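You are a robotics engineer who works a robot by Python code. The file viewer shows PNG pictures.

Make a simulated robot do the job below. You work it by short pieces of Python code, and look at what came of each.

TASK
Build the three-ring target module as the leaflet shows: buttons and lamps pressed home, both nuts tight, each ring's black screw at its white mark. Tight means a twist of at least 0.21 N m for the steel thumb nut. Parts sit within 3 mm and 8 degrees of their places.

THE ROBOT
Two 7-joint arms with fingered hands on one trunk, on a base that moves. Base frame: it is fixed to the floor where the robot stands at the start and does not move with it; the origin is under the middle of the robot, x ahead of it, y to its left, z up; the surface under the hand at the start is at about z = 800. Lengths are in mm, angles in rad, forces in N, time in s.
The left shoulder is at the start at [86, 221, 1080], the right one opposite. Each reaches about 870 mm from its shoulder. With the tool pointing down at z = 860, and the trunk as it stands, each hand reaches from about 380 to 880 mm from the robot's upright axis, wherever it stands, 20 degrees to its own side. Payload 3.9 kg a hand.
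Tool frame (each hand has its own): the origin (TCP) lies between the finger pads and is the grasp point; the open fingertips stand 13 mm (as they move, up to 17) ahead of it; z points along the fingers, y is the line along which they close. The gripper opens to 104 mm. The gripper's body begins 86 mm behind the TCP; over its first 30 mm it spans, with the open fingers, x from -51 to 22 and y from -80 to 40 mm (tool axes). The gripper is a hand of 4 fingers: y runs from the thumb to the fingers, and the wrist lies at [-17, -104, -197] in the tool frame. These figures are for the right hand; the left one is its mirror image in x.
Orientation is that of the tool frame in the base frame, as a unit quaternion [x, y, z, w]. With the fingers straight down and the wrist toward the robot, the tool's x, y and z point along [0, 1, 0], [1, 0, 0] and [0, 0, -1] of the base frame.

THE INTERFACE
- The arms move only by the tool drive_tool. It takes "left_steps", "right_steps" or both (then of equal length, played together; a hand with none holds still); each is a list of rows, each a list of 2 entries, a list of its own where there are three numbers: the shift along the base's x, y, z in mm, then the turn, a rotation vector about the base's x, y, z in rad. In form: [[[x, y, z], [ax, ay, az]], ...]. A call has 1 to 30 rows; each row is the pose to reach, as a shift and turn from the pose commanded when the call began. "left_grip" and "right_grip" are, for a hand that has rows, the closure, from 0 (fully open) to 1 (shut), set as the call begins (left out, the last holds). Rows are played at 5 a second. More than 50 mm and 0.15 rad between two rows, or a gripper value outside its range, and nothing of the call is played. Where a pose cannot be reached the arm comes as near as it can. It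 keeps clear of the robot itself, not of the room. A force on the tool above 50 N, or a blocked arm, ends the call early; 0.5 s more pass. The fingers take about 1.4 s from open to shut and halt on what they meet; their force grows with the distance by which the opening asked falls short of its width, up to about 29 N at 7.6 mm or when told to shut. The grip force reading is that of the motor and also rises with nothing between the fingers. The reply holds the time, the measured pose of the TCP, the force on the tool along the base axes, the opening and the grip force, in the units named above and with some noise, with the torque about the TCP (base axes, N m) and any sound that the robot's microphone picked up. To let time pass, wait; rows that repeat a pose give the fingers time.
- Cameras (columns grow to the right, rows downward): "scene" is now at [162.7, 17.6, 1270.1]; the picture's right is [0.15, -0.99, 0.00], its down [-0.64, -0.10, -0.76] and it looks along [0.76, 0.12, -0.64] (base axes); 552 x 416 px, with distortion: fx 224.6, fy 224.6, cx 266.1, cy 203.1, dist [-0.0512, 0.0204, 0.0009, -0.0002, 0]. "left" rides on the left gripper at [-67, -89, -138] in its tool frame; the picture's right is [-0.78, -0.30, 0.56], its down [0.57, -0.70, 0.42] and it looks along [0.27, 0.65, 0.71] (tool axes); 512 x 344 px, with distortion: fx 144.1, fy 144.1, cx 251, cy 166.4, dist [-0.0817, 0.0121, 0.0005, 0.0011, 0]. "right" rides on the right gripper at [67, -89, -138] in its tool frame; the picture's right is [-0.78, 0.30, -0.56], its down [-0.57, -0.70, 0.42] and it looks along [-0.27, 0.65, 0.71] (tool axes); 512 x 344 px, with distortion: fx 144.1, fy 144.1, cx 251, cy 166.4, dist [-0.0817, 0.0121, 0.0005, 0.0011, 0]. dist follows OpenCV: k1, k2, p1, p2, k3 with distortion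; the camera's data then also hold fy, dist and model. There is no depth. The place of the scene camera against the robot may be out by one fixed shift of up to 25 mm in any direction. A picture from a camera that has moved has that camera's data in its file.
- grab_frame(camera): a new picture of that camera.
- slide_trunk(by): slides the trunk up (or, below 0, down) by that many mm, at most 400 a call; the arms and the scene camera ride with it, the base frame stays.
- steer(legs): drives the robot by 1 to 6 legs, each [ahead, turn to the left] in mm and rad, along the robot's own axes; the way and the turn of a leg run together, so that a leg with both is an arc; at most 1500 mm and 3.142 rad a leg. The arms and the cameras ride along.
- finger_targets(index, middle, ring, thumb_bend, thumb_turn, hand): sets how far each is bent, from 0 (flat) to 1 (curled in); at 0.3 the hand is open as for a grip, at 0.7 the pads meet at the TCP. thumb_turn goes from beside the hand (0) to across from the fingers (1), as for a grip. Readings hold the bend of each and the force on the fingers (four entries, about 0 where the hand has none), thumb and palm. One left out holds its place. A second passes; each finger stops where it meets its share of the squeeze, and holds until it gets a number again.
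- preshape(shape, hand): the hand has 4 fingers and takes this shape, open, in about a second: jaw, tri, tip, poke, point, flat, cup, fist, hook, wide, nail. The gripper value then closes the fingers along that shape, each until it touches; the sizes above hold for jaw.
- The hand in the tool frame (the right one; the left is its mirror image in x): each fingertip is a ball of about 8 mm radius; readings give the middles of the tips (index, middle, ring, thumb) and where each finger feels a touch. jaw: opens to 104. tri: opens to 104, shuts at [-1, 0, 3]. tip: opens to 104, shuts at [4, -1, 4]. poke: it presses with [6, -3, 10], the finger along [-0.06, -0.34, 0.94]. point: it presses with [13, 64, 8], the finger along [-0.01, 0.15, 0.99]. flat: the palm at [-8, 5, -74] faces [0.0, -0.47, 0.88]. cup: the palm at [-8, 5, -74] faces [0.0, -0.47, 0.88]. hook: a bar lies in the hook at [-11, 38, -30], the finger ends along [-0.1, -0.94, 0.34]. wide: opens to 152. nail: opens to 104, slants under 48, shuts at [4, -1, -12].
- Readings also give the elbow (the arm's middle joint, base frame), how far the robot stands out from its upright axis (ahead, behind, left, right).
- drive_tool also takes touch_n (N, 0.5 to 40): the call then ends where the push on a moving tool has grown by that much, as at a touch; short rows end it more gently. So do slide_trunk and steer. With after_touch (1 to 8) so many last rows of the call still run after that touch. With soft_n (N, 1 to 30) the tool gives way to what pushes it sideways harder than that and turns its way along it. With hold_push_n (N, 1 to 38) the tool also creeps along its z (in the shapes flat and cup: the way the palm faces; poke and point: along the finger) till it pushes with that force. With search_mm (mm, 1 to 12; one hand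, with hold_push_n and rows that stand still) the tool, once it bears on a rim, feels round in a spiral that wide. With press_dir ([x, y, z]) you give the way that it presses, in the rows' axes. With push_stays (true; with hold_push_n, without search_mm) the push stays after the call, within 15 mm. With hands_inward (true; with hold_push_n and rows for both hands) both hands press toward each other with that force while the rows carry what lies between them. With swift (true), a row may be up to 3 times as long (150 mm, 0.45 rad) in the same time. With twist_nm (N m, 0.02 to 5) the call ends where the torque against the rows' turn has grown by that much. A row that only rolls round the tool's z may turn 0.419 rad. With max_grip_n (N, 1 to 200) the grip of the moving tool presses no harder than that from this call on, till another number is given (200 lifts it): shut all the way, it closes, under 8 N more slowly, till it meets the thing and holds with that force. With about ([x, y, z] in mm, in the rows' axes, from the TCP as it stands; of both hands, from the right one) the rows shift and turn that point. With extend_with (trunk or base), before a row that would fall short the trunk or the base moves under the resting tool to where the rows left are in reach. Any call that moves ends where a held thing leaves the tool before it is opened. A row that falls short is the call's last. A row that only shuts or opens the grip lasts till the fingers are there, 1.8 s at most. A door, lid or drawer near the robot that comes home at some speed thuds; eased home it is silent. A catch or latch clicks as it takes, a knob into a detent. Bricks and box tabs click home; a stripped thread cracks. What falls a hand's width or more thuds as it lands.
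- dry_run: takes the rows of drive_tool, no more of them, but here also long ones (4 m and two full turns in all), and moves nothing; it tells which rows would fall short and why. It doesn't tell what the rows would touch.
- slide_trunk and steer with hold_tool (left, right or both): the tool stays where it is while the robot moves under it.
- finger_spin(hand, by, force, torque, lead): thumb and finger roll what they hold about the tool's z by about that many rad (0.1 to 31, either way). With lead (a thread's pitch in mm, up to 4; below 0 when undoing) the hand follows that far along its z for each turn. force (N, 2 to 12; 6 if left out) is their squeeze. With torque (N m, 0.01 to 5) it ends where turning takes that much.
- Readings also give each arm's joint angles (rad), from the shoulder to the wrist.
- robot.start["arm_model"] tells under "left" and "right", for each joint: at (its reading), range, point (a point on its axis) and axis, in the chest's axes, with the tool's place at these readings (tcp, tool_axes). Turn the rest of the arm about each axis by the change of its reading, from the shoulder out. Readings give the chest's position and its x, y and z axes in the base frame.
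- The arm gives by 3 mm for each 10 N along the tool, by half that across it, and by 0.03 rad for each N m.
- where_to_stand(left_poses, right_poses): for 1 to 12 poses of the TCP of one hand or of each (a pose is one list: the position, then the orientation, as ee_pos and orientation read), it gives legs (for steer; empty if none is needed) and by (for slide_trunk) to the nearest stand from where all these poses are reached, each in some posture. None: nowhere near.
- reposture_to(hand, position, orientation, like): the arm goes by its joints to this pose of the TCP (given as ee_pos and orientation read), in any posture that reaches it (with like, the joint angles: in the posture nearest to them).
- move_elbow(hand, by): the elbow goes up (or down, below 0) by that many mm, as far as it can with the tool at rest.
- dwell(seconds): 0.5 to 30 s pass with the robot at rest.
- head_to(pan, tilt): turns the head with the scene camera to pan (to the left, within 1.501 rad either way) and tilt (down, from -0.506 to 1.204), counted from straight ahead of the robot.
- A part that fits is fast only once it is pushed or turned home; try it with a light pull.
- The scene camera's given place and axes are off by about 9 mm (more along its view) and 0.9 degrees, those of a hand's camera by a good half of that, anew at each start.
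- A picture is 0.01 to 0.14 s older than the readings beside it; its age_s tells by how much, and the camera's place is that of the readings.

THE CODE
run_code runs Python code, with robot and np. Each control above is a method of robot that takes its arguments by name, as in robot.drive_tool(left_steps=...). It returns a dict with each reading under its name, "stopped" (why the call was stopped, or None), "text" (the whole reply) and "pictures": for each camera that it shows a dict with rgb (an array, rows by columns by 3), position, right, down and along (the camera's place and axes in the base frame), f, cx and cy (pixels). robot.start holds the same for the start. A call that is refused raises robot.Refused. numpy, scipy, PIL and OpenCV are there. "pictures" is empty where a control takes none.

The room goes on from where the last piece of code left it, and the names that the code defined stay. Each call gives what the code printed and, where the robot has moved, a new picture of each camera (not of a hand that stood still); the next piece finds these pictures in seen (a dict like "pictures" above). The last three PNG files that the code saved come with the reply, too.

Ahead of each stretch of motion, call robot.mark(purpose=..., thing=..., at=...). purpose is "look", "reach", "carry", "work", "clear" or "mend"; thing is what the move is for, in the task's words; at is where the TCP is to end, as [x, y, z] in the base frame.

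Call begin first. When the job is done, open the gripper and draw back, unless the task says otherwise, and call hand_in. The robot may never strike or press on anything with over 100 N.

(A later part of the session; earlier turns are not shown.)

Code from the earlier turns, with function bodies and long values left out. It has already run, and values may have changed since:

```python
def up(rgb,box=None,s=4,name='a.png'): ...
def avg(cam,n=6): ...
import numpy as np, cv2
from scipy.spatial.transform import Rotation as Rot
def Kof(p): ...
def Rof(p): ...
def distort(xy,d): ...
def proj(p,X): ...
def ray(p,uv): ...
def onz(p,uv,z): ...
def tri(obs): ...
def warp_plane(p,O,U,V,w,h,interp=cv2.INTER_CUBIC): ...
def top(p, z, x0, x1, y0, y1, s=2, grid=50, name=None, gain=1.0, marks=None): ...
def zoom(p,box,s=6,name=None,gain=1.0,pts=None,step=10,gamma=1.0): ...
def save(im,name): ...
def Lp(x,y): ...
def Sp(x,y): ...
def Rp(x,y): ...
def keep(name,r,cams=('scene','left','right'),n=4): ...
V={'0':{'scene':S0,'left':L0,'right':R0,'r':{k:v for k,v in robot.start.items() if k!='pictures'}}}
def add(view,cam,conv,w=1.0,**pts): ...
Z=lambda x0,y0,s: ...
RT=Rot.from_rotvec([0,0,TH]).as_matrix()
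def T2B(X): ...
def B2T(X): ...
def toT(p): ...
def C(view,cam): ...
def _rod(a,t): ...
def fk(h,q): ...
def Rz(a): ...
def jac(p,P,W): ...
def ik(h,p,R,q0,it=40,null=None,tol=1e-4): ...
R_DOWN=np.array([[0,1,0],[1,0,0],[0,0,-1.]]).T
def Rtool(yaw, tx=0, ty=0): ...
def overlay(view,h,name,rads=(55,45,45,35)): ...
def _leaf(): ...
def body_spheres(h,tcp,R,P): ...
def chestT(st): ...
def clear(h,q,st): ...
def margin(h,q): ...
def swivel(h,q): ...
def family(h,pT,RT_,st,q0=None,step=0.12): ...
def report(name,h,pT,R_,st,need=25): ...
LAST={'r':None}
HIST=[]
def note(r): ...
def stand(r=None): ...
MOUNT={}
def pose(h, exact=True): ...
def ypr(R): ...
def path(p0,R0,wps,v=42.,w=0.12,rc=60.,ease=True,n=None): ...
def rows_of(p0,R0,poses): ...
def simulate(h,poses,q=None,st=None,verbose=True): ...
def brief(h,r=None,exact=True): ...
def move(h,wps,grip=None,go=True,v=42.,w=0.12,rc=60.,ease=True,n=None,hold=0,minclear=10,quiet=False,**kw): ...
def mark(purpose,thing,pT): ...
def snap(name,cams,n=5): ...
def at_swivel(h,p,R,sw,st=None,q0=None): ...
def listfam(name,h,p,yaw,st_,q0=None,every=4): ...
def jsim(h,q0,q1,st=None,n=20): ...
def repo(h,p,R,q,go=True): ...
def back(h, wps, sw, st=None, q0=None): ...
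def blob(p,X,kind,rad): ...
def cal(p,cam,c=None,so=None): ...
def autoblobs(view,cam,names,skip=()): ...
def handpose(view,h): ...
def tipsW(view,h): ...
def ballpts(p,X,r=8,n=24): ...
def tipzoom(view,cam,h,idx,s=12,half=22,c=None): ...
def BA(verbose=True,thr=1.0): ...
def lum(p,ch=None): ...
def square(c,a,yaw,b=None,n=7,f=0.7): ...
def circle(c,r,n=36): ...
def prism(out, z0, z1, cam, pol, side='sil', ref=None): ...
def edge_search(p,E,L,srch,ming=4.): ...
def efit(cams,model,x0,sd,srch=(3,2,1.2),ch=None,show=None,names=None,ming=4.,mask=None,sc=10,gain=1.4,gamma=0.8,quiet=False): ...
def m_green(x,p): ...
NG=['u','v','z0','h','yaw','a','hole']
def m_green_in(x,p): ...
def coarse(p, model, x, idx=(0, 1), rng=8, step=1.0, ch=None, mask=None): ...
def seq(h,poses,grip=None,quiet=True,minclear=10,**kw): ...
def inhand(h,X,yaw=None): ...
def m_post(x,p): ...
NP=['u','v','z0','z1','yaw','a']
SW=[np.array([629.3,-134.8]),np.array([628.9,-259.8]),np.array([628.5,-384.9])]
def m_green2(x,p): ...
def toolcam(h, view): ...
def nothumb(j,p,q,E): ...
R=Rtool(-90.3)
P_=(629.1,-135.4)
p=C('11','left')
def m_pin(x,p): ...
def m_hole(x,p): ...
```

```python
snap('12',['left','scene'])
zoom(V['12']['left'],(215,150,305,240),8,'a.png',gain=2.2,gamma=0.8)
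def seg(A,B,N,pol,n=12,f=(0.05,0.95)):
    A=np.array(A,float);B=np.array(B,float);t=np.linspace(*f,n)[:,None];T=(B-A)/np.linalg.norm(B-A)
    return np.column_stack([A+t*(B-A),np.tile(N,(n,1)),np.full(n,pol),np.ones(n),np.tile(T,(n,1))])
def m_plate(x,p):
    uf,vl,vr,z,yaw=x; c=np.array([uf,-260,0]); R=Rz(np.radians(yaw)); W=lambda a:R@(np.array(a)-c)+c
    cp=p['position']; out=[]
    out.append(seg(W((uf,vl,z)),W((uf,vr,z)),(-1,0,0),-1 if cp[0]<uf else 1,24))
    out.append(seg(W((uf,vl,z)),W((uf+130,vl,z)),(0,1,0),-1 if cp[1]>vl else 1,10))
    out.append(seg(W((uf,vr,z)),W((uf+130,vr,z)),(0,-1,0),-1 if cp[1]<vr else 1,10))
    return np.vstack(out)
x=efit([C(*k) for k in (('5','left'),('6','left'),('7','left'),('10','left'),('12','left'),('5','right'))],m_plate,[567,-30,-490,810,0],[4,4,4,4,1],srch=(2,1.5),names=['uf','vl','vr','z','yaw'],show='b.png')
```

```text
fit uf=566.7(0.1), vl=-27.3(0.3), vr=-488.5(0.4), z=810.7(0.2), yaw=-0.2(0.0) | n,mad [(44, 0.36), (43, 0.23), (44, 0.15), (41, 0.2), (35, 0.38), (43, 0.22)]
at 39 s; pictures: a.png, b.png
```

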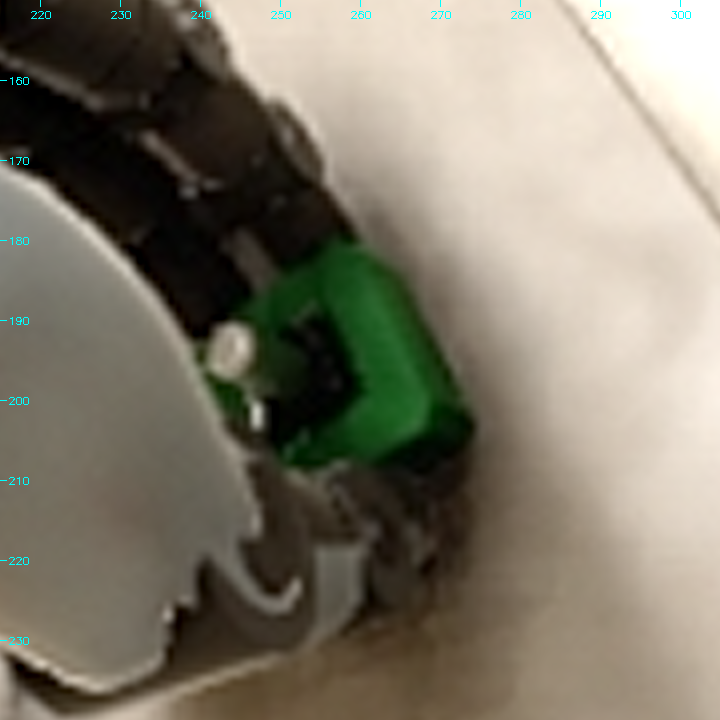

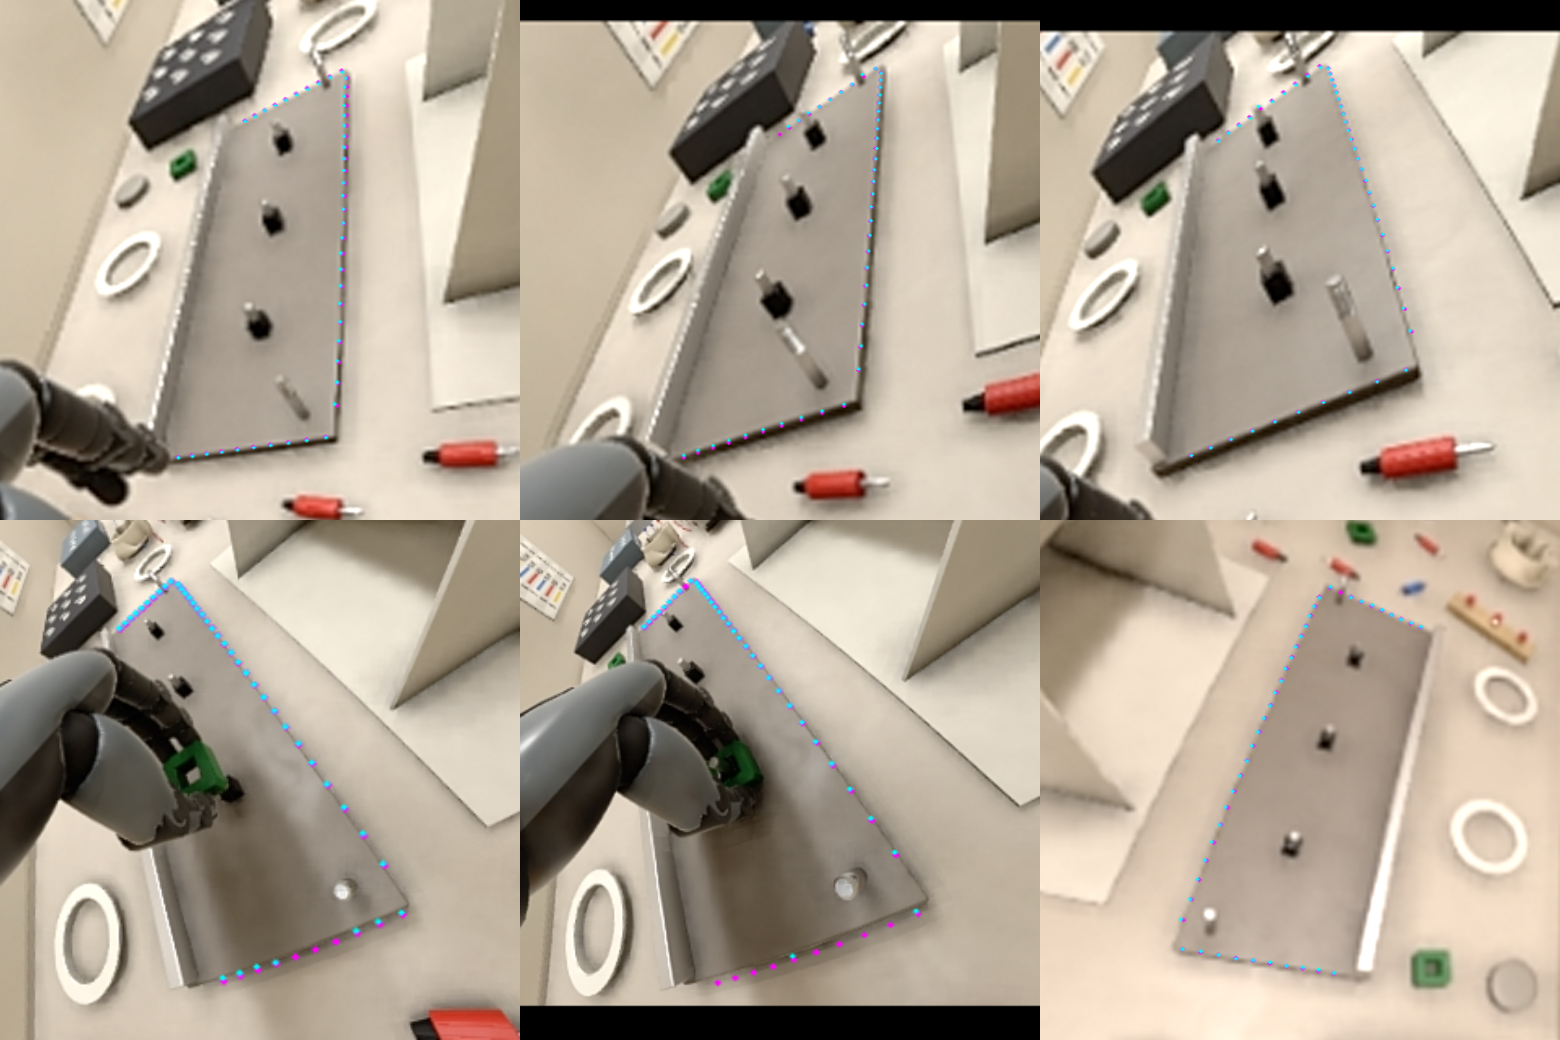

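```python
print(B2T(LAST['r']['left_ee_pos']))
p0,R0=pose('left'); st=stand()
for yaw in (-40,-20):
    o=simulate('left',path(p0,R0,[((p0[0],p0[1],900),R0),((643,261,915),Rtool(yaw))],rc=40))
    o=simulate('left',path((643,261,915),Rtool(yaw),[((643,261,814),Rtool(yaw))]),o[-1][0]); q1=o[-1][0]
    for tgt,y2 in ((SW[0],-70),(SW[2],-90),(SW[2],-70)):
        o=simulate('left',path((643,261,814),Rtool(yaw),[((643,261,890),Rtool(yaw)),((*tgt,890),Rtool(y2)),((*tgt,845),Rtool(y2))]),q1)
for nm,x0,vs in (('g2',[777.3,-470.8,800,12,15,34.3,16],[('0','left'),('5','right'),('4','right'),('5','scene'),('4','left'),('0','right')]),('g3',[790,-825,800,12,-20,34.3,16],[('5','right'),('4','right'),('3','right')])):
    cams=[C(*k) for k in vs]
    if nm=='g3': x0[:2]=onz(C('4','right'),(186.5,323),806)[:2]; print(x0)
    globals()[nm]=efit(cams,m_green,x0,[5,5,.5,.1,20,.3,.3],srch=(3,2,1.5,1.2),names=NG,show='a.png' if nm=='g2' else 'b.png')
```

```text
[ 627.9 -134.9  825.5]
sim left 13 rows: ik err 0.0 min clear leaf/wall/table [ 68.  51. 113.] swivel [ 91.  96. 108. 118. 126. 130. 131. 131.] margin 0.25 q end [0.14, 1.73, -0.73, 1.45, 2.62, -0.73, -1.42]
sim left 5 rows: ik err 0.0 min clear leaf/wall/table [214.  51.  81.] swivel [130. 128. 127. 125. 125. 125.] margin 0.27 q end [0.19, 1.43, -0.78, 1.21, 2.48, -0.73, -1.5]
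sim left 14 rows: ik err 0.1 min clear leaf/wall/table [ 50.  51. 101.] swivel [126. 129. 128. 122. 113. 101.  93.  93.] margin 0.29 q end [0.44, 1.28, -1.14, 2.13, 1.14, -0.52, -0.3]
sim left 20 rows: ik err 0.1 min clear leaf/wall/table [ 25.  51. 101.] swivel [126. 129. 122. 107.  87.  72.  66.  66.] margin 0.29 q end [0.75, 0.58, -1.31, 1.8, 1.02, -0.79, -0.26]
sim left 20 rows: ik err 0.1 min clear leaf/wall/table [-11.  51. 101.] swivel [126. 129. 123. 107.  83.  65.  57.  57.] margin 0.25 q end [0.61, 0.56, -1.29, 1.86, 0.59, -0.83, 0.24]
sim left 14 rows: ik err 0.0 min clear leaf/wall/table [ 65.  79. 113.] swivel [ 91.  96. 107. 119. 128. 134. 137. 137.] margin 0.23 q end [0.11, 1.84, -0.8, 1.63, 2.63, -0.4, -1.1]
sim left 5 rows: ik err 0.0 min clear leaf/wall/table [224.  79.  81.] swivel [136. 134. 133. 131. 131. 131.] margin 0.26 q end [0.13, 1.53, -0.84, 1.41, 2.47, -0.38, -1.15]
sim left 14 rows: ik err 0.1 min clear leaf/wall/table [ 48.  79. 101.] swivel [132. 135. 131. 125. 114. 101.  94.  93.] margin 0.28 q end [0.45, 1.28, -1.16, 2.13, 1.14, -0.51, -0.3]
sim left 20 rows: ik err 0.0 min clear leaf/wall/table [ 32.  79. 101.] swivel [132. 134. 125. 107.  87.  73.  69.  69.] margin 0.26 q end [0.79, 0.59, -1.35, 1.81, 1.03, -0.76, -0.24]
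sim left 20 rows: ik err 0.1 min clear leaf/wall/table [ -7.  79. 101.] swivel [132. 134. 123. 103.  80.  65.  59.  58.] margin 0.24 q end [0.63, 0.57, -1.31, 1.86, 0.59, -0.81, 0.26]
fit u=777.2(0.2), v=-470.3(0.2), z0=800.5(0.3), h=12.0(0.1), yaw=9.3(0.9), a=34.4(0.2), hole=16.2(0.4) | n,mad [(37, 0.13), (40, 0.12), (40, 0.25), (38, 0.35), (40, 0.14), (37, 0.29)]
[np.float64(792.5429626227774), np.float64(-818.3312281629458), 800, 12, -20, 34.3, 16]
fit u=792.5(0.3), v=-820.3(0.3), z0=799.8(0.5), h=12.0(0.1), yaw=-35.5(1.2), a=34.3(0.2), hole=16.1(0.3) | n,mad [(23, 0.19), (40, 0.14), (29, 0.51)]
at 39 s; pictures: a.png, b.png
```

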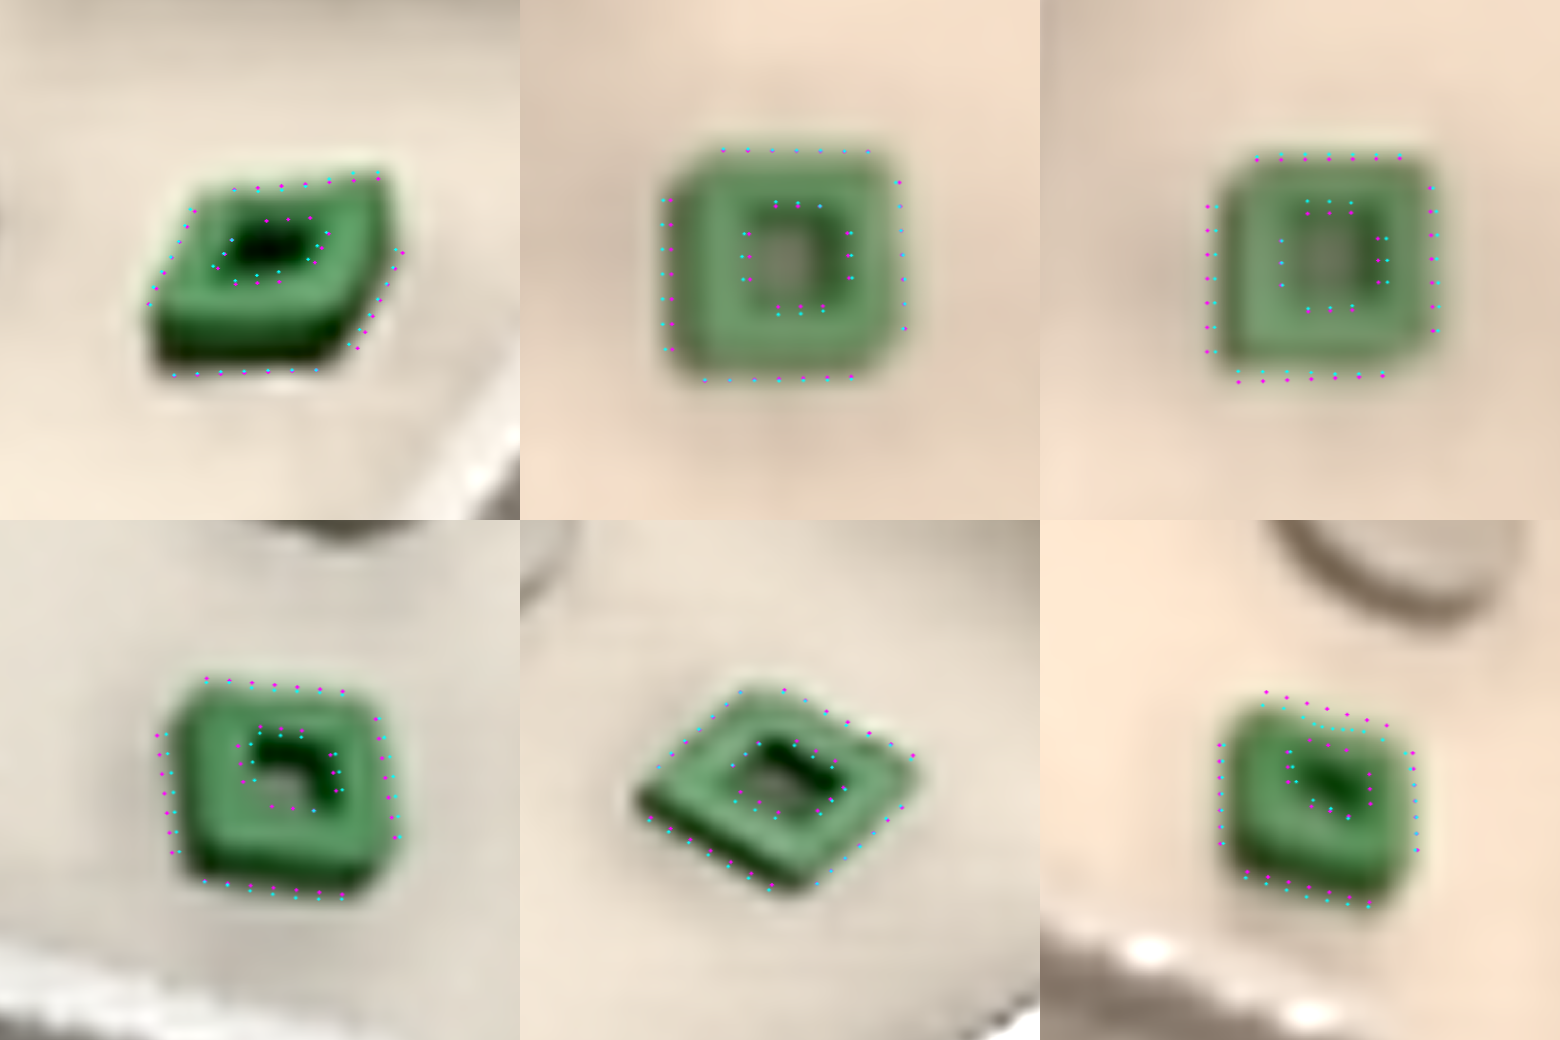

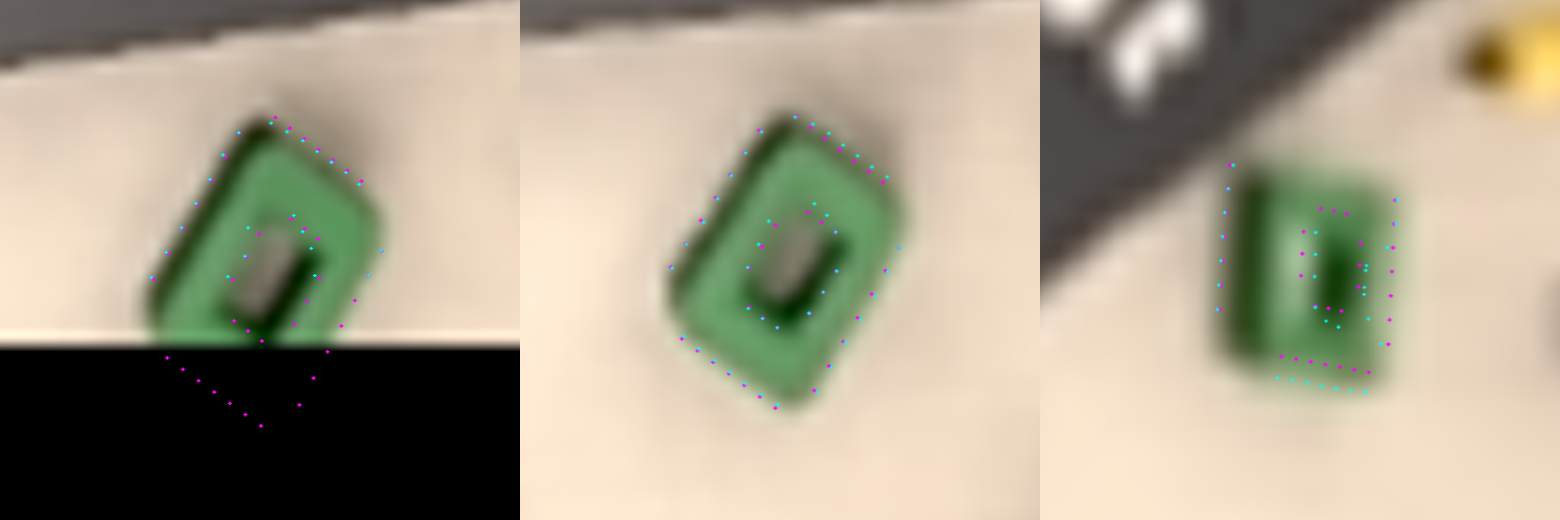

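```python
mark('clear','green guide',(643,261,915))
p0,R0=pose('left')
r=seq('left',[(p0,R0)]*2,grip=0.5)
r=move('left',[((p0[0],p0[1],900),R0),((643,261,915),Rtool(-20))],grip=0.3,rc=40)
snap('13',['left','scene'])
qr=np.array(LAST['r']['right_joint angles']); print(pose('right')[0],swivel('right',qr))
for sw in (80,95,105,115):
    q=at_swivel('right',(777,-470,900),Rtool(99.3),sw,q0=qr); print(sw,np.round(q,2).tolist())
    o=simulate('right',path((777,-470,900),Rtool(99.3),[((777,-470,814),Rtool(99.3))]),q)
    o=simulate('right',path((777,-470,814),Rtool(99.3),[((777,-470,890),Rtool(99.3)),((*SW[1],890),Rtool(90)),((*SW[1],825),Rtool(90))]),o[-1][0])
    o=simulate('right',path((*SW[1],825),Rtool(90),[((*SW[1],910),Rtool(90)),((700,-550,920),Rtool(45)),((792,-820,920),Rtool(-35.5)),((792,-820,814),Rtool(-35.5))]),o[-1][0])
    o=simulate('right',path((792,-820,814),Rtool(-35.5),[((792,-820,920),Rtool(-35.5)),((*SW[2],900),Rtool(90)),((*SW[2],825),Rtool(90))]),o[-1][0])
```

```text
left t 40.9 T [ 626.5 -136.5  825.3] ypr [-90.7   0.3   0.3] F [-0.1 -0.2  0.8] M [-0.07, 0.03, 0.0] gap 52.9 gf 0.0 [0.7, 0.1, 0.1, 0.0, 0.0, 0.0]
   q [0.49, 1.17, -1.08, 1.99, 1.53, -0.74, -0.92] swivel 90 clear [ 74. 214.  93.] chest z 1294.3 tips [[-10.2, 33.6, 3.6], [10.8, 33.4, 4.2], [29.9, -7.2, -54.3], [0.8, -34.7, 3.3]]
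   > left_touch: [[-13.9, 35.8, 12.5], -, -, -]
   > left joints allow a turn about the tool's z of: [3.665, -2.967]
sim left 14 rows: ik err 0.0 min clear leaf/wall/table [ 65.  79. 113.] swivel [ 91.  96. 107. 119. 128. 134. 137. 137.] margin 0.23 q end [0.11, 1.84, -0.8, 1.63, 2.63, -0.4, -1.1]
left t 44.2 T [645.  260.9 913.2] ypr [-19.9   0.3   0.1] F [0.7 0.4 0.1] M [-0.01, 0.01, -0.03] gap 74.2 gf 0.1 [0.0, 0.0, 0.0, 0.1, 0.0, 0.0]
   q [0.04, 1.83, -0.73, 1.63, 2.58, -0.4, -1.06] swivel 136 clear [240.  79. 181.] chest z 1294.3 tips [[-11.2, 44.4, 3.9], [10.7, 44.3, 4.0], [29.9, -7.2, -54.3], [0.1, -44.8, 2.7]]
   > left joints allow a turn about the tool's z of: [2.618, -0.175]
[ 723.4 -553.7 1180.1] 55.49941133754995
80 [0.83, 0.84, -0.93, 1.38, 1.8, -1.22, -1.3]
sim right 4 rows: ik err 0.0 min clear leaf/wall/table [142.  80.  81.] swivel [79. 79. 78. 78. 78.] margin 0.80 q end [0.8, 0.67, -0.97, 1.11, 1.77, -1.16, -1.48]
sim right 12 rows: ik err 0.0 min clear leaf/wall/table [50. 80. 91.] swivel [78. 79. 78. 75. 70. 67. 67.] margin 0.58 q end [0.67, 0.65, -1.26, 1.82, 1.1, -0.79, -0.44]
sim right 25 rows: ik err 0.0 min clear leaf/wall/table [55. 76. 81.] swivel [67. 75. 91. 94. 89. 81. 75. 75.] margin 0.36 q end [0.32, 0.98, -0.7, 1.23, 0.45, -0.74, 1.17]
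sim right 25 rows: ik err 0.0 min clear leaf/wall/table [74. 76. 92.] swivel [76. 84. 91. 95. 92. 85. 81. 81.] margin 0.36 q end [0.59, 0.97, -1.18, 1.94, 1.36, -0.75, -0.73]
95 [1.0, 0.91, -1.2, 1.37, 2.01, -1.09, -1.35]
sim right 4 rows: ik err 0.0 min clear leaf/wall/table [157.  80.  81.] swivel [95. 95. 95. 95. 95.] margin 0.86 q end [0.93, 0.72, -1.22, 1.1, 1.99, -1.06, -1.52]
sim right 12 rows: ik err 0.0 min clear leaf/wall/table [76. 80. 91.] swivel [95. 95. 95. 94. 90. 87. 87.] margin 0.57 q end [0.96, 0.71, -1.58, 1.83, 1.18, -0.54, -0.28]
sim right 25 rows: ik err 0.0 min clear leaf/wall/table [70. 76. 81.] swivel [ 87.  94. 106. 108. 106. 102.  97.  97.] margin 0.34 q end [0.52, 1.15, -1.12, 1.26, 0.53, -0.62, 1.45]
sim right 25 rows: ik err 0.0 min clear leaf/wall/table [74. 76. 91.] swivel [ 98. 104. 107. 108. 108. 104. 102. 102.] margin 0.35 q end [0.98, 1.04, -1.63, 1.95, 1.52, -0.47, -0.67]
105 [1.13, 0.93, -1.39, 1.35, 2.17, -1.01, -1.41]
sim right 4 rows: ik err 0.0 min clear leaf/wall/table [164.  80.  81.] swivel [105. 106. 106. 106. 106.] margin 0.70 q end [1.02, 0.74, -1.39, 1.08, 2.16, -0.99, -1.57]
sim right 12 rows: ik err 0.1 min clear leaf/wall/table [78. 80. 91.] swivel [106. 106. 106. 108. 110. 106. 106.] margin 0.56 q end [1.24, 0.68, -1.9, 1.83, 1.18, -0.29, -0.07]
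sim right 25 rows: ik err 0.0 min clear leaf/wall/table [70. 76. 81.] swivel [106. 108. 115. 114. 112. 110. 108. 108.] margin 0.35 q end [0.67, 1.2, -1.4, 1.27, 0.54, -0.55, 1.62]
sim right 25 rows: ik err 0.0 min clear leaf/wall/table [74. 76. 92.] swivel [109. 111. 113. 114. 118. 129. 125. 125.] margin 0.30 q end [1.36, 0.94, -2.05, 1.94, 1.84, -0.19, -0.77]
115 [1.26, 0.92, -1.58, 1.33, 2.34, -0.95, -1.49]
sim right 4 rows: ik err 0.0 min clear leaf/wall/table [170.  80.  81.] swivel [116. 116. 116. 116. 116.] margin 0.53 q end [1.12, 0.73, -1.55, 1.05, 2.32, -0.94, -1.64]
sim right 12 rows: ik err 0.1 min clear leaf/wall/table [78. 80. 91.] swivel [116. 116. 117. 123. 139. 148. 148.] margin 0.24 q end [1.71, 0.37, -2.32, 1.8, 2.08, 0.15, -0.48]
sim right 25 rows: ik err 95.0 min clear leaf/wall/table [70. 67. 69.] swivel [ 148.  155.  151.  153.  158.  169. -176. -176.] margin 0.00 q end [1.32, 0.89, -2.57, 0.99, 2.86, 0.04, 0.14]
sim right 25 rows: ik err 94.3 min clear leaf/wall/table [74. 67. 87.] swivel [-179.  164.  156.  153.  146.  141.  137.  137.] margin 0.00 q end [1.51, 0.84, -2.16, 1.87, 2.46, -0.15, -1.25]
at 44 s; pictures: scene, left
```

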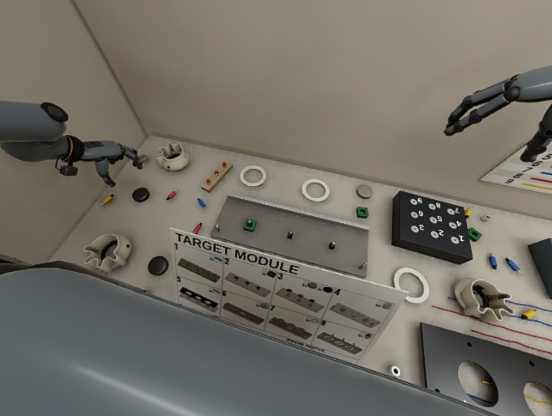

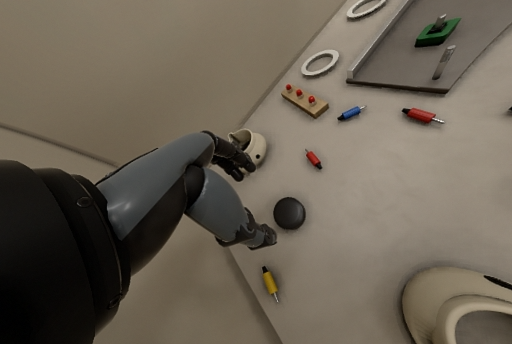

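```python
q=at_swivel('right',(777.2,-470.3,905),Rtool(99.3),90,q0=qr)
mark('reach','green guide',(777.2,-470.3,814))
r=note(robot.preshape(shape='tri',hand='right'))
r=repo('right',(777.2,-470.3,905),Rtool(99.3),q)
snap('14',['right','scene'])
x=coarse(C('14','right'),m_green,g2,rng=5)
g=efit([C('14','right')],m_green,x,[5,5,.1,.1,10,.3,.3],srch=(1.5,1.2),names=NG,show='a.png')
zoom(V['14']['right'],(0,0,380,344),4,'b.png',gain=1.2,step=20)
```

```text
joint path: min clear [192.  80. 172.] tcp [[722.0, -554.0, 1181.0], [744.0, -516.0, 1127.0], [759.0, -484.0, 1070.0], [767.0, -464.0, 1009.0], [773.0, -460.0, 948.0]]
right t 47.2 T [ 777.4 -469.8  905.2] ypr [99.1  0.   0.2] F [-0.6 -0.6 -0.2] M [0.01, -0.01, -0.01] gap 103.7 gf 0.1 [0.1, 0.0, 0.0, 0.0, 0.0, 0.0]
   q [0.93, 0.9, -1.07, 1.39, 1.91, -1.16, -1.31] swivel 88 clear [187.  78. 171.] chest z 1291.0 tips [[11.6, 58.3, 2.8], [-10.8, 59.4, 4.3], [-29.6, -7.2, -54.3], [-0.3, -60.3, 1.0]]
fit u=777.0(0.2), v=-469.4(0.1), z0=800.5(0.1), h=12.0(0.1), yaw=9.5(0.9), a=34.4(0.2), hole=16.2(0.3) | n,mad [(40, 0.1)]
at 47 s; pictures: scene, right, a.png, b.png
```

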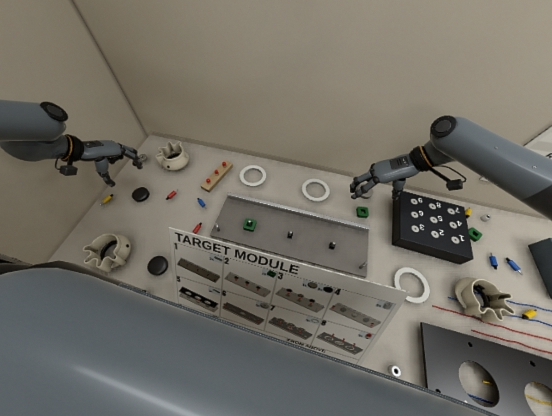

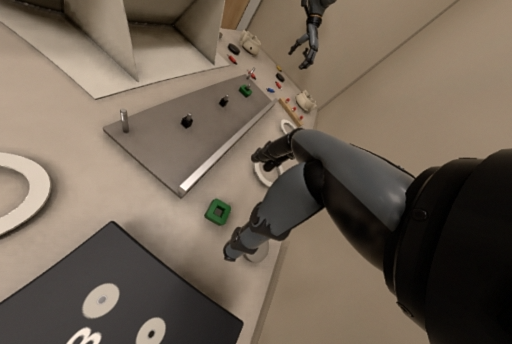

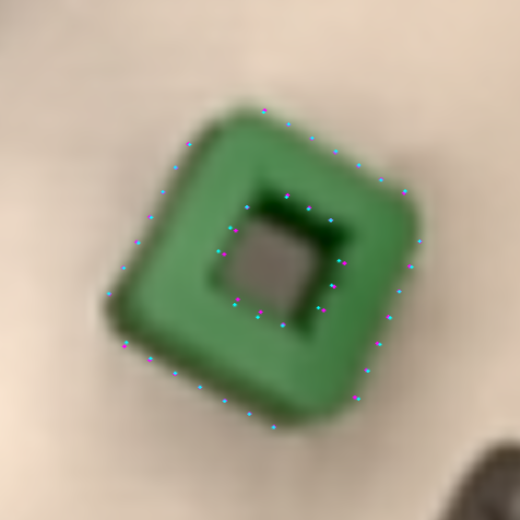

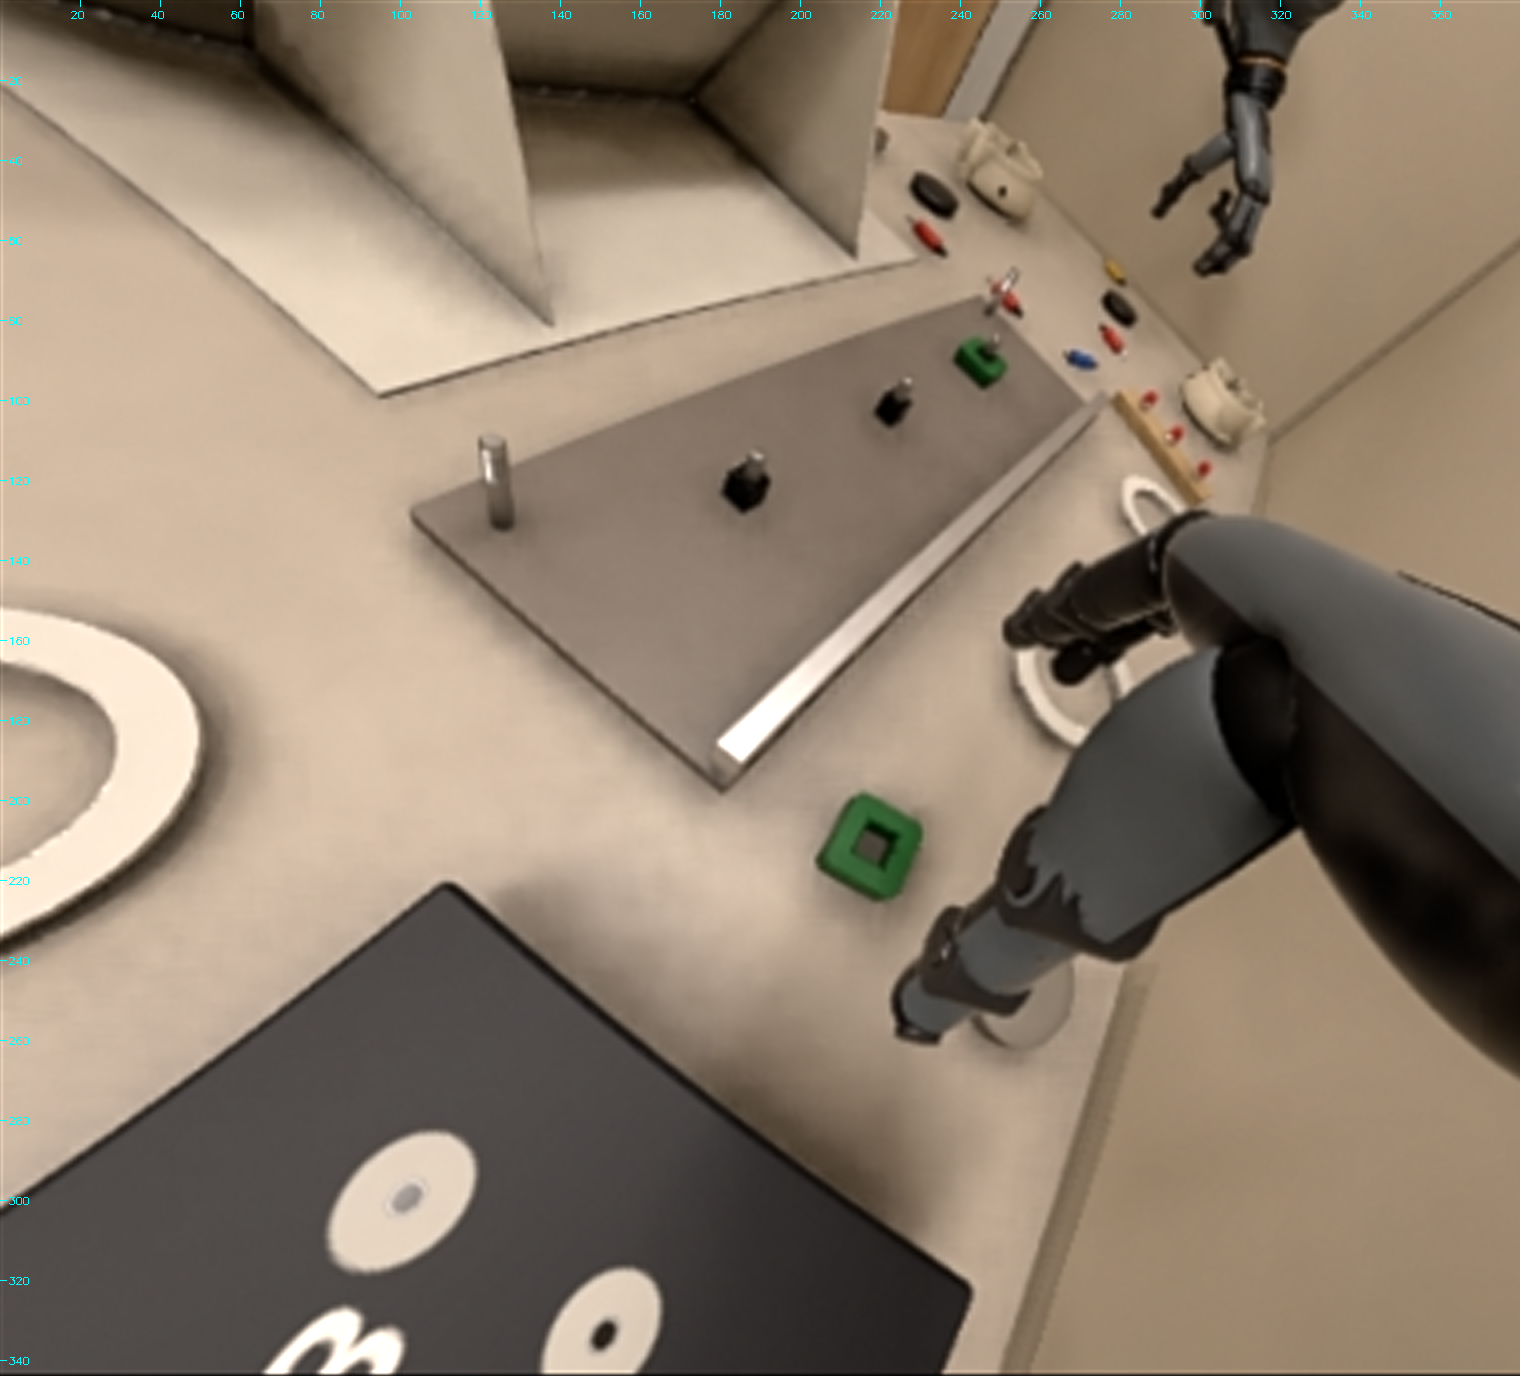

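```python
NS=[15]
def look(cams,n=5):
    NS[0]+=1; k=str(NS[0]); snap(k,cams,n); return k
def fitq(p,model,x,ch=None):
    E=model(x,p); q,n,ok,gm=edge_search(p,E,lum(p,ch),1.2); d=np.abs(((proj(p,E[:,:3])-q)*n).sum(1))
    return (ok&(d<0.5)).sum()/max(1,(E[:,7]>0).sum())
def pick_green(h,g,yaw):
    r=move(h,[((*g[:2],836),Rtool(yaw))],grip=0.5,v=35)
    k=look([h]); p=C(k,h)
    x=coarse(p,m_green,g,rng=4); g2_=efit([p],m_green,x,[5,5,.1,.1,10,.3,.3],srch=(1.5,1.2),names=NG,show='a.png')
    qq=fitq(p,m_green,g2_); print('quality',qq)
    if qq<0.6: return None
    yaw+=((g2_[4]-yaw+45)%90-45)*0.6; R=Rtool(yaw)
    r=move(h,[((*g2_[:2],814.3),R)],v=10,quiet=True)
    p0,R0=pose(h)
    r=seq(h,[(p0,R0)]*4,grip=1.0,max_grip_n=15)
    return g2_
g=pick_green('right',g,99.4)
k=look(['right'])
def nothumbR(j,p,q,E): return ~((q[:,1]>207)&(q[:,0]>238)) & ~((q[:,1]>194)&(q[:,0]>256))
x=efit([toolcam('right',k)],m_green2,[0,0,-13.8,12,0,34,15.8],[5,5,.1,.1,10,.5,.3],srch=(3,2,1.5),ch=[-3,3,0],names=NG,mask=nothumbR,show='b.png')
```

```text
sim right 4 rows: ik err 0.0 min clear leaf/wall/table [161.  79. 103.] swivel [88. 87. 87. 87. 87.] margin 0.86 q end [0.88, 0.77, -1.1, 1.21, 1.89, -1.11, -1.44]
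right t 48.5 T [ 777.2 -470.7  835.6] ypr [99.6  0.  -0.1] F [-0.1  1.2 -0.3] M [0.02, -0.01, 0.02] gap 55.1 gf 4.6 [0.0, 0.0, 0.1, 0.1, 0.0, 0.1]
   q [0.88, 0.76, -1.1, 1.19, 1.89, -1.11, -1.45] swivel 87 clear [161.  80. 102.] chest z 1293.2 tips [[10.1, 34.1, 3.6], [-11.3, 34.1, 4.0], [-29.6, -7.2, -54.3], [0.4, -36.2, 2.5]]
   > right joints allow a turn about the tool's z of: [0.698, -0.873]
fit u=777.3(0.1), v=-469.7(0.1), z0=800.5(0.1), h=12.0(0.1), yaw=9.7(0.7), a=34.5(0.2), hole=15.9(0.4) | n,mad [(39, 0.05)]
quality 0.9
right t 49.8 T [ 776.5 -470.1  815.9] ypr [99.6 -0.1 -0.1] F [ 0.4 -1.2 -0.3] M [0.04, -0.04, 0.0] gap 50.5 gf 0.0 [0.0, 0.0, 0.1, 0.0, 0.0, 0.0]
   q [0.86, 0.71, -1.1, 1.13, 1.87, -1.1, -1.49] swivel 87 clear [151.  82.  81.] chest z 1293.2 tips [[10.7, 32.6, 4.3], [-10.6, 32.8, 3.5], [-29.6, -7.2, -54.3], [0.1, -34.0, 2.4]]
   > right joints allow a turn about the tool's z of: [0.698, -0.698]
right t 51.7 T [ 777.1 -469.7  815.9] ypr [99.7 -0.  -0.2] F [ 0.4 -0.1  0.8] M [-0.03, 0.0, 0.01] gap 27.8 gf 15.2 [8.4, 5.6, 0.1, 0.0, 14.1, 0.1]
   q [0.86, 0.71, -1.1, 1.12, 1.87, -1.1, -1.49] swivel 87 clear [151.  82.  81.] chest z 1293.2 tips [[9.2, 19.6, 5.0], [-10.9, 20.5, 2.6], [-29.7, -7.3, -58.9], [-0.7, -24.1, 3.0]]
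   > right_touch: [[7.5, 15.4, 4.1], [-9.9, 15.4, 2.5], -, [-0.4, -18.8, 3.6]]
   > right joints allow a turn about the tool's z of: [0.698, -0.698]
fit u=-0.1(0.3), v=-1.8(0.4), z0=-13.8(0.1), h=12.0(0.1), yaw=1.5(1.9), a=33.9(0.4), hole=15.8(0.3) | n,mad [(13, 0.2)]
at 52 s; pictures: scene, right, a.png, b.png
```

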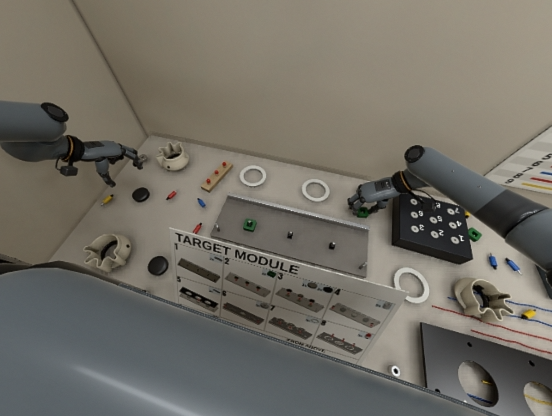

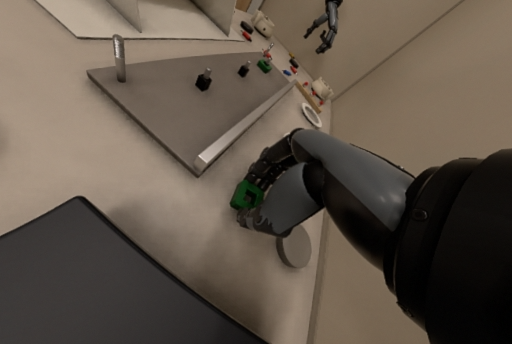

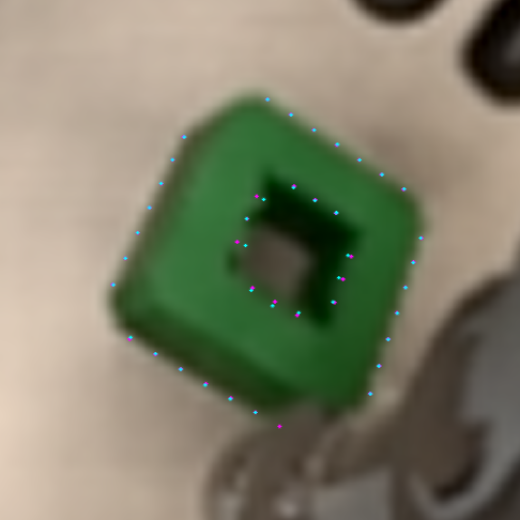

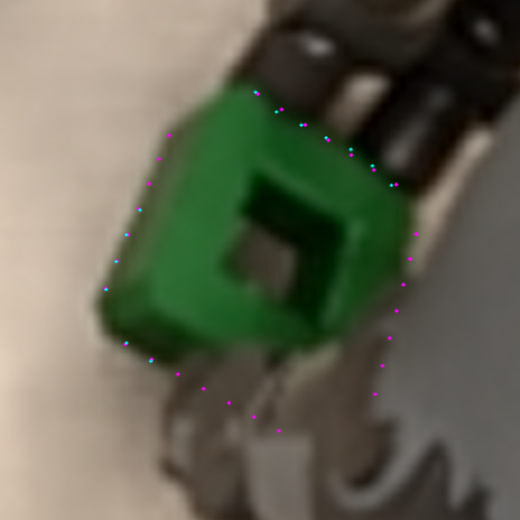

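```python
for h in ('left','right'):
    print(h)
    for d,pp in HIST:
        e=B2T(d[h+'_ee_pos']); s='%5.1f '%d['t']+str(e)
        q=np.array(d[h+'_joint angles']); Rc=np.array(d['chest axes']).T; f=B2T(Rc@fk(h,q)[0]+np.array(d['chest position']))
        s+=' fk-e '+str(f-e)
        if h in pp:
            p=pp[h]; R=Rof(p).T@MOUNT[h][1].T; c=B2T(p['position']-R@MOUNT[h][0]); s+=' cam-e '+str(c-e)+' rot '+str(np.degrees(Rot.from_matrix(R@Rot.from_quat(d[h+'_orientation']).as_matrix().T).as_rotvec()).round(2).tolist())+' age %.2f'%p['age_s']
        print(s)
```

```text
left
  8.2 [ 606.6   39.3 1404. ] fk-e [-1.5 -0.9 -0. ]
 15.2 [ 764.1  -44.5 1404.6] fk-e [-2.1 -0.8  0.6]
 16.7 [ 762.9  -44.4 1404.6] fk-e [ 0.1  0.5 -1.8]
 18.4 [ 763.   -43.9 1314.8] fk-e [-0.8  0.1  1.4]
 21.4 [574.3 111.2 951. ] fk-e [-0.   0.5 -0.4]
 22.3 [573.3 109.4 949.1] fk-e [0.2 1.8 1.3]
 23.8 [580.  107.7 835.6] fk-e [-0.2  1.8  0.2]
 25.1 [659.6 110.3 839. ] fk-e [ 0.9 -1.1  0.5]
 28.1 [663.9 106.7 813.2] fk-e [-1.3 -1.4 -1.2]
 29.2 [664.1 104.7 812.7] fk-e [-1.4  0.2  0.5]
 31.8 [ 629.6 -135.4  876.5] fk-e [0.1 0.2 1.9]
 34.6 [ 629.7 -134.2  842.6] fk-e [-1.7 -1.   0.9]
 39.0 [ 627.9 -134.9  825.5] fk-e [-0.3 -0.6  1.4]
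 40.9 [ 627.6 -135.   825.4] fk-e [-1.9 -1.   0.3]
 44.2 [645.  261.1 913.3] fk-e [-1.6  0.8  0.9]
 45.1 [645.  260.7 913.2] fk-e [-1.3  1.2  1.5]
 47.2 [645.  260.7 913.2] fk-e [ 0.1  0.2 -0.2]
 48.5 [645.1 260.8 913.2] fk-e [-1.3  0.7  0.3]
 49.8 [645.  260.8 913.2] fk-e [-1.3  0.7  0.3]
 51.7 [645.  260.8 913.2] fk-e [-1.4  0.7  0.4]
right
  8.2 [ 390.7 -424.3 1270.2] fk-e [-0.2 -0.6 -0.6]
 15.2 [ 722.4 -554.8 1270. ] fk-e [ 0.5 -0.2  0.8]
 16.7 [ 724.9 -553.6 1268.7] fk-e [-1.  -0.1  0.1]
 18.4 [ 723.3 -553.8 1180.6] fk-e [-0.4 -0.6  0.9]
 21.4 [ 723.  -553.3 1178.7] fk-e [-0.2  0.6  0.4]
 22.3 [ 722.9 -553.1 1178.8] fk-e [-0.1  0.6  0.4]
 23.8 [ 723.  -553.1 1178.7] fk-e [0.4 0.5 0.6]
 25.1 [ 723.2 -553.2 1178.6] fk-e [-0.1 -0.9  0.2]
 28.1 [ 722.9 -553.1 1178.7] fk-e [-0.2 -0.7  0.2]
 29.2 [ 722.9 -553.2 1178.8] fk-e [-0.2 -0.7  0.1]
 31.8 [ 722.9 -552.8 1179. ] fk-e [-0.3 -0.2  1.7]
 34.6 [ 722.9 -553.2 1178.7] fk-e [-0.3  0.1  1.8]
 39.0 [ 723.1 -553.2 1178.7] fk-e [-0.4  0.1  1.7]
 40.9 [ 722.9 -553.3 1178.8] fk-e [-0.3  0.2  1.7]
 44.2 [ 723.  -553.2 1178.7] fk-e [-0.3  0.2  1.8]
 45.1 [ 723.  -553.2 1178.8] fk-e [-0.4 -0.1  1.8]
 47.2 [ 776.8 -470.4  903.4] fk-e [1.5 1.  0.8]
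 48.5 [ 776.7 -470.8  834.5] fk-e [-0.3 -0.6  0.5]
 49.8 [ 775.  -468.7  815.6] fk-e [ 0.  -1.6 -1.7]
 51.7 [ 776.1 -469.3  814.8] fk-e [-0.9 -0.4 -0.8]
at 52 s; pictures: none, as the robot has not moved
```

```python
A=[];B=[]
seenk=set()
for k,vv in V.items():
    for h in ('left','right'):
        if h in vv:
            r_=vv['r'];p=vv[h]; key=(h,tuple(np.round(p['position']/2)))
            if key in seenk: continue
            seenk.add(key)
            R=Rot.from_quat(r_[h+'_orientation']).as_matrix(); a=R.T@(p['position']-np.array(r_[h+'_ee_pos'])); b=R.T@Rof(p).T
            if h=='right': M=np.diag([-1,1,1.]); a=M@a; b=M@b@M
            A.append(a);B.append(b)
A=np.array(A);print(len(A),A.mean(0),A.std(0)); Bm=Rot.from_matrix(np.array(B)).mean(); print(np.degrees((Rot.from_matrix(np.array(B))*Bm.inv()).as_rotvec()).std(0).round(2).tolist(),np.degrees((Rot.from_matrix(MOUNT['left'][1])*Bm.inv()).as_rotvec()).round(2).tolist())
M=np.diag([-1,1,1.]); am=np.clip(A.mean(0),np.array([-67,-89,-138])-.5,np.array([-67,-89,-138])+.5)
MOUNT['left']=(am,Bm.as_matrix()); MOUNT['right']=(M@am,M@Bm.as_matrix()@M)
mot2 = r'''
EST={}
def measure(h):
    r=LAST['r']; p=robot.grab_frame(camera=h)['pictures'][h]
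    R1=Rof(p).T@MOUNT[h][1].T; p1=p['position']-R1@MOUNT[h][0]
    R2=Rot.from_quat(r[h+'_orientation']).as_matrix(); p2=np.array(r[h+'_ee_pos'])
    Rc=np.array(r['chest axes']).T; f=fk(h,np.array(r[h+'_joint angles'])); p3=Rc@f[0]+np.array(r['chest position']); R3=Rc@f[1]
    return B2T(0.33*p1+0.42*p2+0.25*p3),RT.T@Rot.from_matrix(np.array([R1,R2,R3])).mean([1,1,0.7]).as_matrix()
def update(h,pred=None,k=0.55):
    p,R=measure(h)
    if pred is not None and np.linalg.norm(pred[0]-p)<3.5:
        p=pred[0]+k*(p-pred[0]); R=Rot.from_matrix(np.array([pred[1],R])).mean([1-k,k]).as_matrix()
    EST[h]=(p,R); return p,R
def pose(h,exact=True): return EST[h][0].copy(),EST[h][1].copy()
def after(h,r,end,kw):
    free=not r.get('stopped') and not any(x in kw for x in ('hold_push_n','soft_n','search_mm'))
    update(h,end if free else None)
def seq(h,poses,grip=None,quiet=True,minclear=10,**kw):
    p0,R0=pose(h); poses=[(np.array(a,float),b) for a,b in poses]
    o=simulate(h,poses,verbose=not quiet); assert min(x[2][0] for x in o)>minclear,'leaflet'; assert max(x[1] for x in o)<3,'reach'
    a={h+'_steps':rows_of(p0,R0,poses)}
    if grip is not None: a[h+'_grip']=float(grip)
    r=note(robot.drive_tool(**a,**kw)); after(h,r,poses[-1],kw); brief(h); return r
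def move(h,wps,grip=None,go=True,v=42.,w=0.12,rc=60.,ease=True,n=None,hold=0,minclear=10,quiet=False,**kw):
    p0,R0=pose(h); poses=path(p0,R0,wps,v,w,rc,ease,n); poses+= [poses[-1]]*hold
    if not go: return simulate(h,poses)
    return seq(h,poses,grip,quiet,minclear,**kw)
def repo(h,p,R,q,go=True):
    m=jsim(h,np.array(LAST['r'][h+'_joint angles']),q)
    if not go: return
    assert m[0]>10
    r=note(robot.reposture_to(hand=h,position=T2B(p).tolist(),orientation=Rot.from_matrix(RT@R).as_quat().tolist(),like=np.array(q).tolist()))
    update(h,(np.array(p,float),R)); brief(h); return r
def snap(name,cams,n=5):
    out=V.setdefault(name,{})
    for c in cams:
        out[c]=avg(c,n if c!='scene' else 2); out[c]['heading']=LAST['r']['robot x, y, heading'][2]
        if c!='scene':
            p,R=EST[c]; p=T2B(p); R=RT@R; out[c]['raw']=out[c]['position'].copy()
            pos=p+R@MOUNT[c][0]
            if np.linalg.norm(pos-out[c]['raw'])>3.5: print('!! stale estimate',c,pos-out[c]['raw']); continue
            out[c]['position']=pos; out[c]['right'],out[c]['down'],out[c]['along']=(R@MOUNT[c][1]).T
    out['r']=LAST['r']; return out
def brief(h,r=None,exact=True):
    r=r or LAST['r']; p,R=pose(h); q=np.array(r[h+'_joint angles'])
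    print(h[0].upper(),'t',r['t'],p,'ypr',ypr(R),'F',B2T(r[h+'_ft_force']),'M',np.round(B2T(r[h+'_torque']),2).tolist(),'gap',r[h+'_finger_gap'],'gf',r[h+'_finger_force'],r[h+'_finger forces'],'sw %.0f'%swivel(h,q),'q6 %.2f'%q[5],'mg %.2f'%margin(h,q))
    known=('left_','right_','t:','trunk travel','robot x','stands out','chest ','head pan','left joints allow','right joints allow')
    for l in r['text'].split('\n'):
        if not l.startswith(known) or l.startswith(h+'_touch'): print('   >',l)
def tips(h): return LAST['r'][h+'_fingertips']
'''
open('mot2.py','w').write(mot2); exec(mot2)
for h in ('left','right'): print(update(h)[0])
mark('carry','green guide',(*SW[1],826))
p0,R0=pose('right')
r=move('right',[((p0[0],p0[1],885),R0),((SW[1][0]-1.5,SW[1][1]-0.3,890),Rtool(90)),((SW[1][0]-1.5,SW[1][1]-0.3,882),Rtool(90))],v=36,rc=30)
k=look(['right','scene']); p=C(k,'right')
x=coarse(p,m_post,[*SW[1],811,827,0,13.6],rng=4)
xp=efit([p],m_post,x,[4,4,.1,.1,1,.2],srch=(1.5,1.2),names=NP,show='a.png')
xg=efit([toolcam('right',k)],m_green2,[0,-2,-14.5,12,0,34,15.8],[5,5,.1,.1,10,.5,.3],srch=(3,2,1.5),ch=[-3,3,0],names=NG,mask=nothumbR,show='b.png')
```

```text
20 [ -67.3  -89.2 -138. ] [0.9 1.  0.9]
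[0.09, 0.07, 0.08] [0.06, -0.07, -0.01]
[644.6 260.8 913.1]
[ 776.2 -469.5  814.8]
sim right 11 rows: ik err 0.0 min clear leaf/wall/table [76. 80. 99.] swivel [87. 87. 87. 87. 86. 86. 84. 83. 80. 78. 77. 77.] margin 0.53 q end [0.86, 0.77, -1.36, 1.98, 1.17, -0.76, -0.28]
R t 54.6 [ 628.1 -260.1  881.8] ypr [89.9 -0.1  0. ] F [ 0.4 -0.1  0.1] M [-0.0, -0.01, 0.0] gap 27.7 gf 14.8 [8.3, 5.6, 0.0, 0.0, 13.9, 0.1] sw 77 q6 -0.76 mg 0.54
   > right_touch: [[8.1, 15.2, 3.6], [-11.3, 15.9, 2.8], -, [-0.2, -19.3, 3.5]]
fit u=628.3(0.2), v=-259.3(0.3), z0=811.0(0.1), z1=827.0(0.1), yaw=-0.1(1.0), a=13.6(0.2) | n,mad [(16, 0.07)]
fit u=0.1(0.3), v=-2.3(0.3), z0=-14.5(0.1), h=12.0(0.1), yaw=1.2(1.2), a=34.0(0.4), hole=15.8(0.3) | n,mad [(17, 0.18)]
at 55 s; pictures: scene, right, a.png, b.png
```

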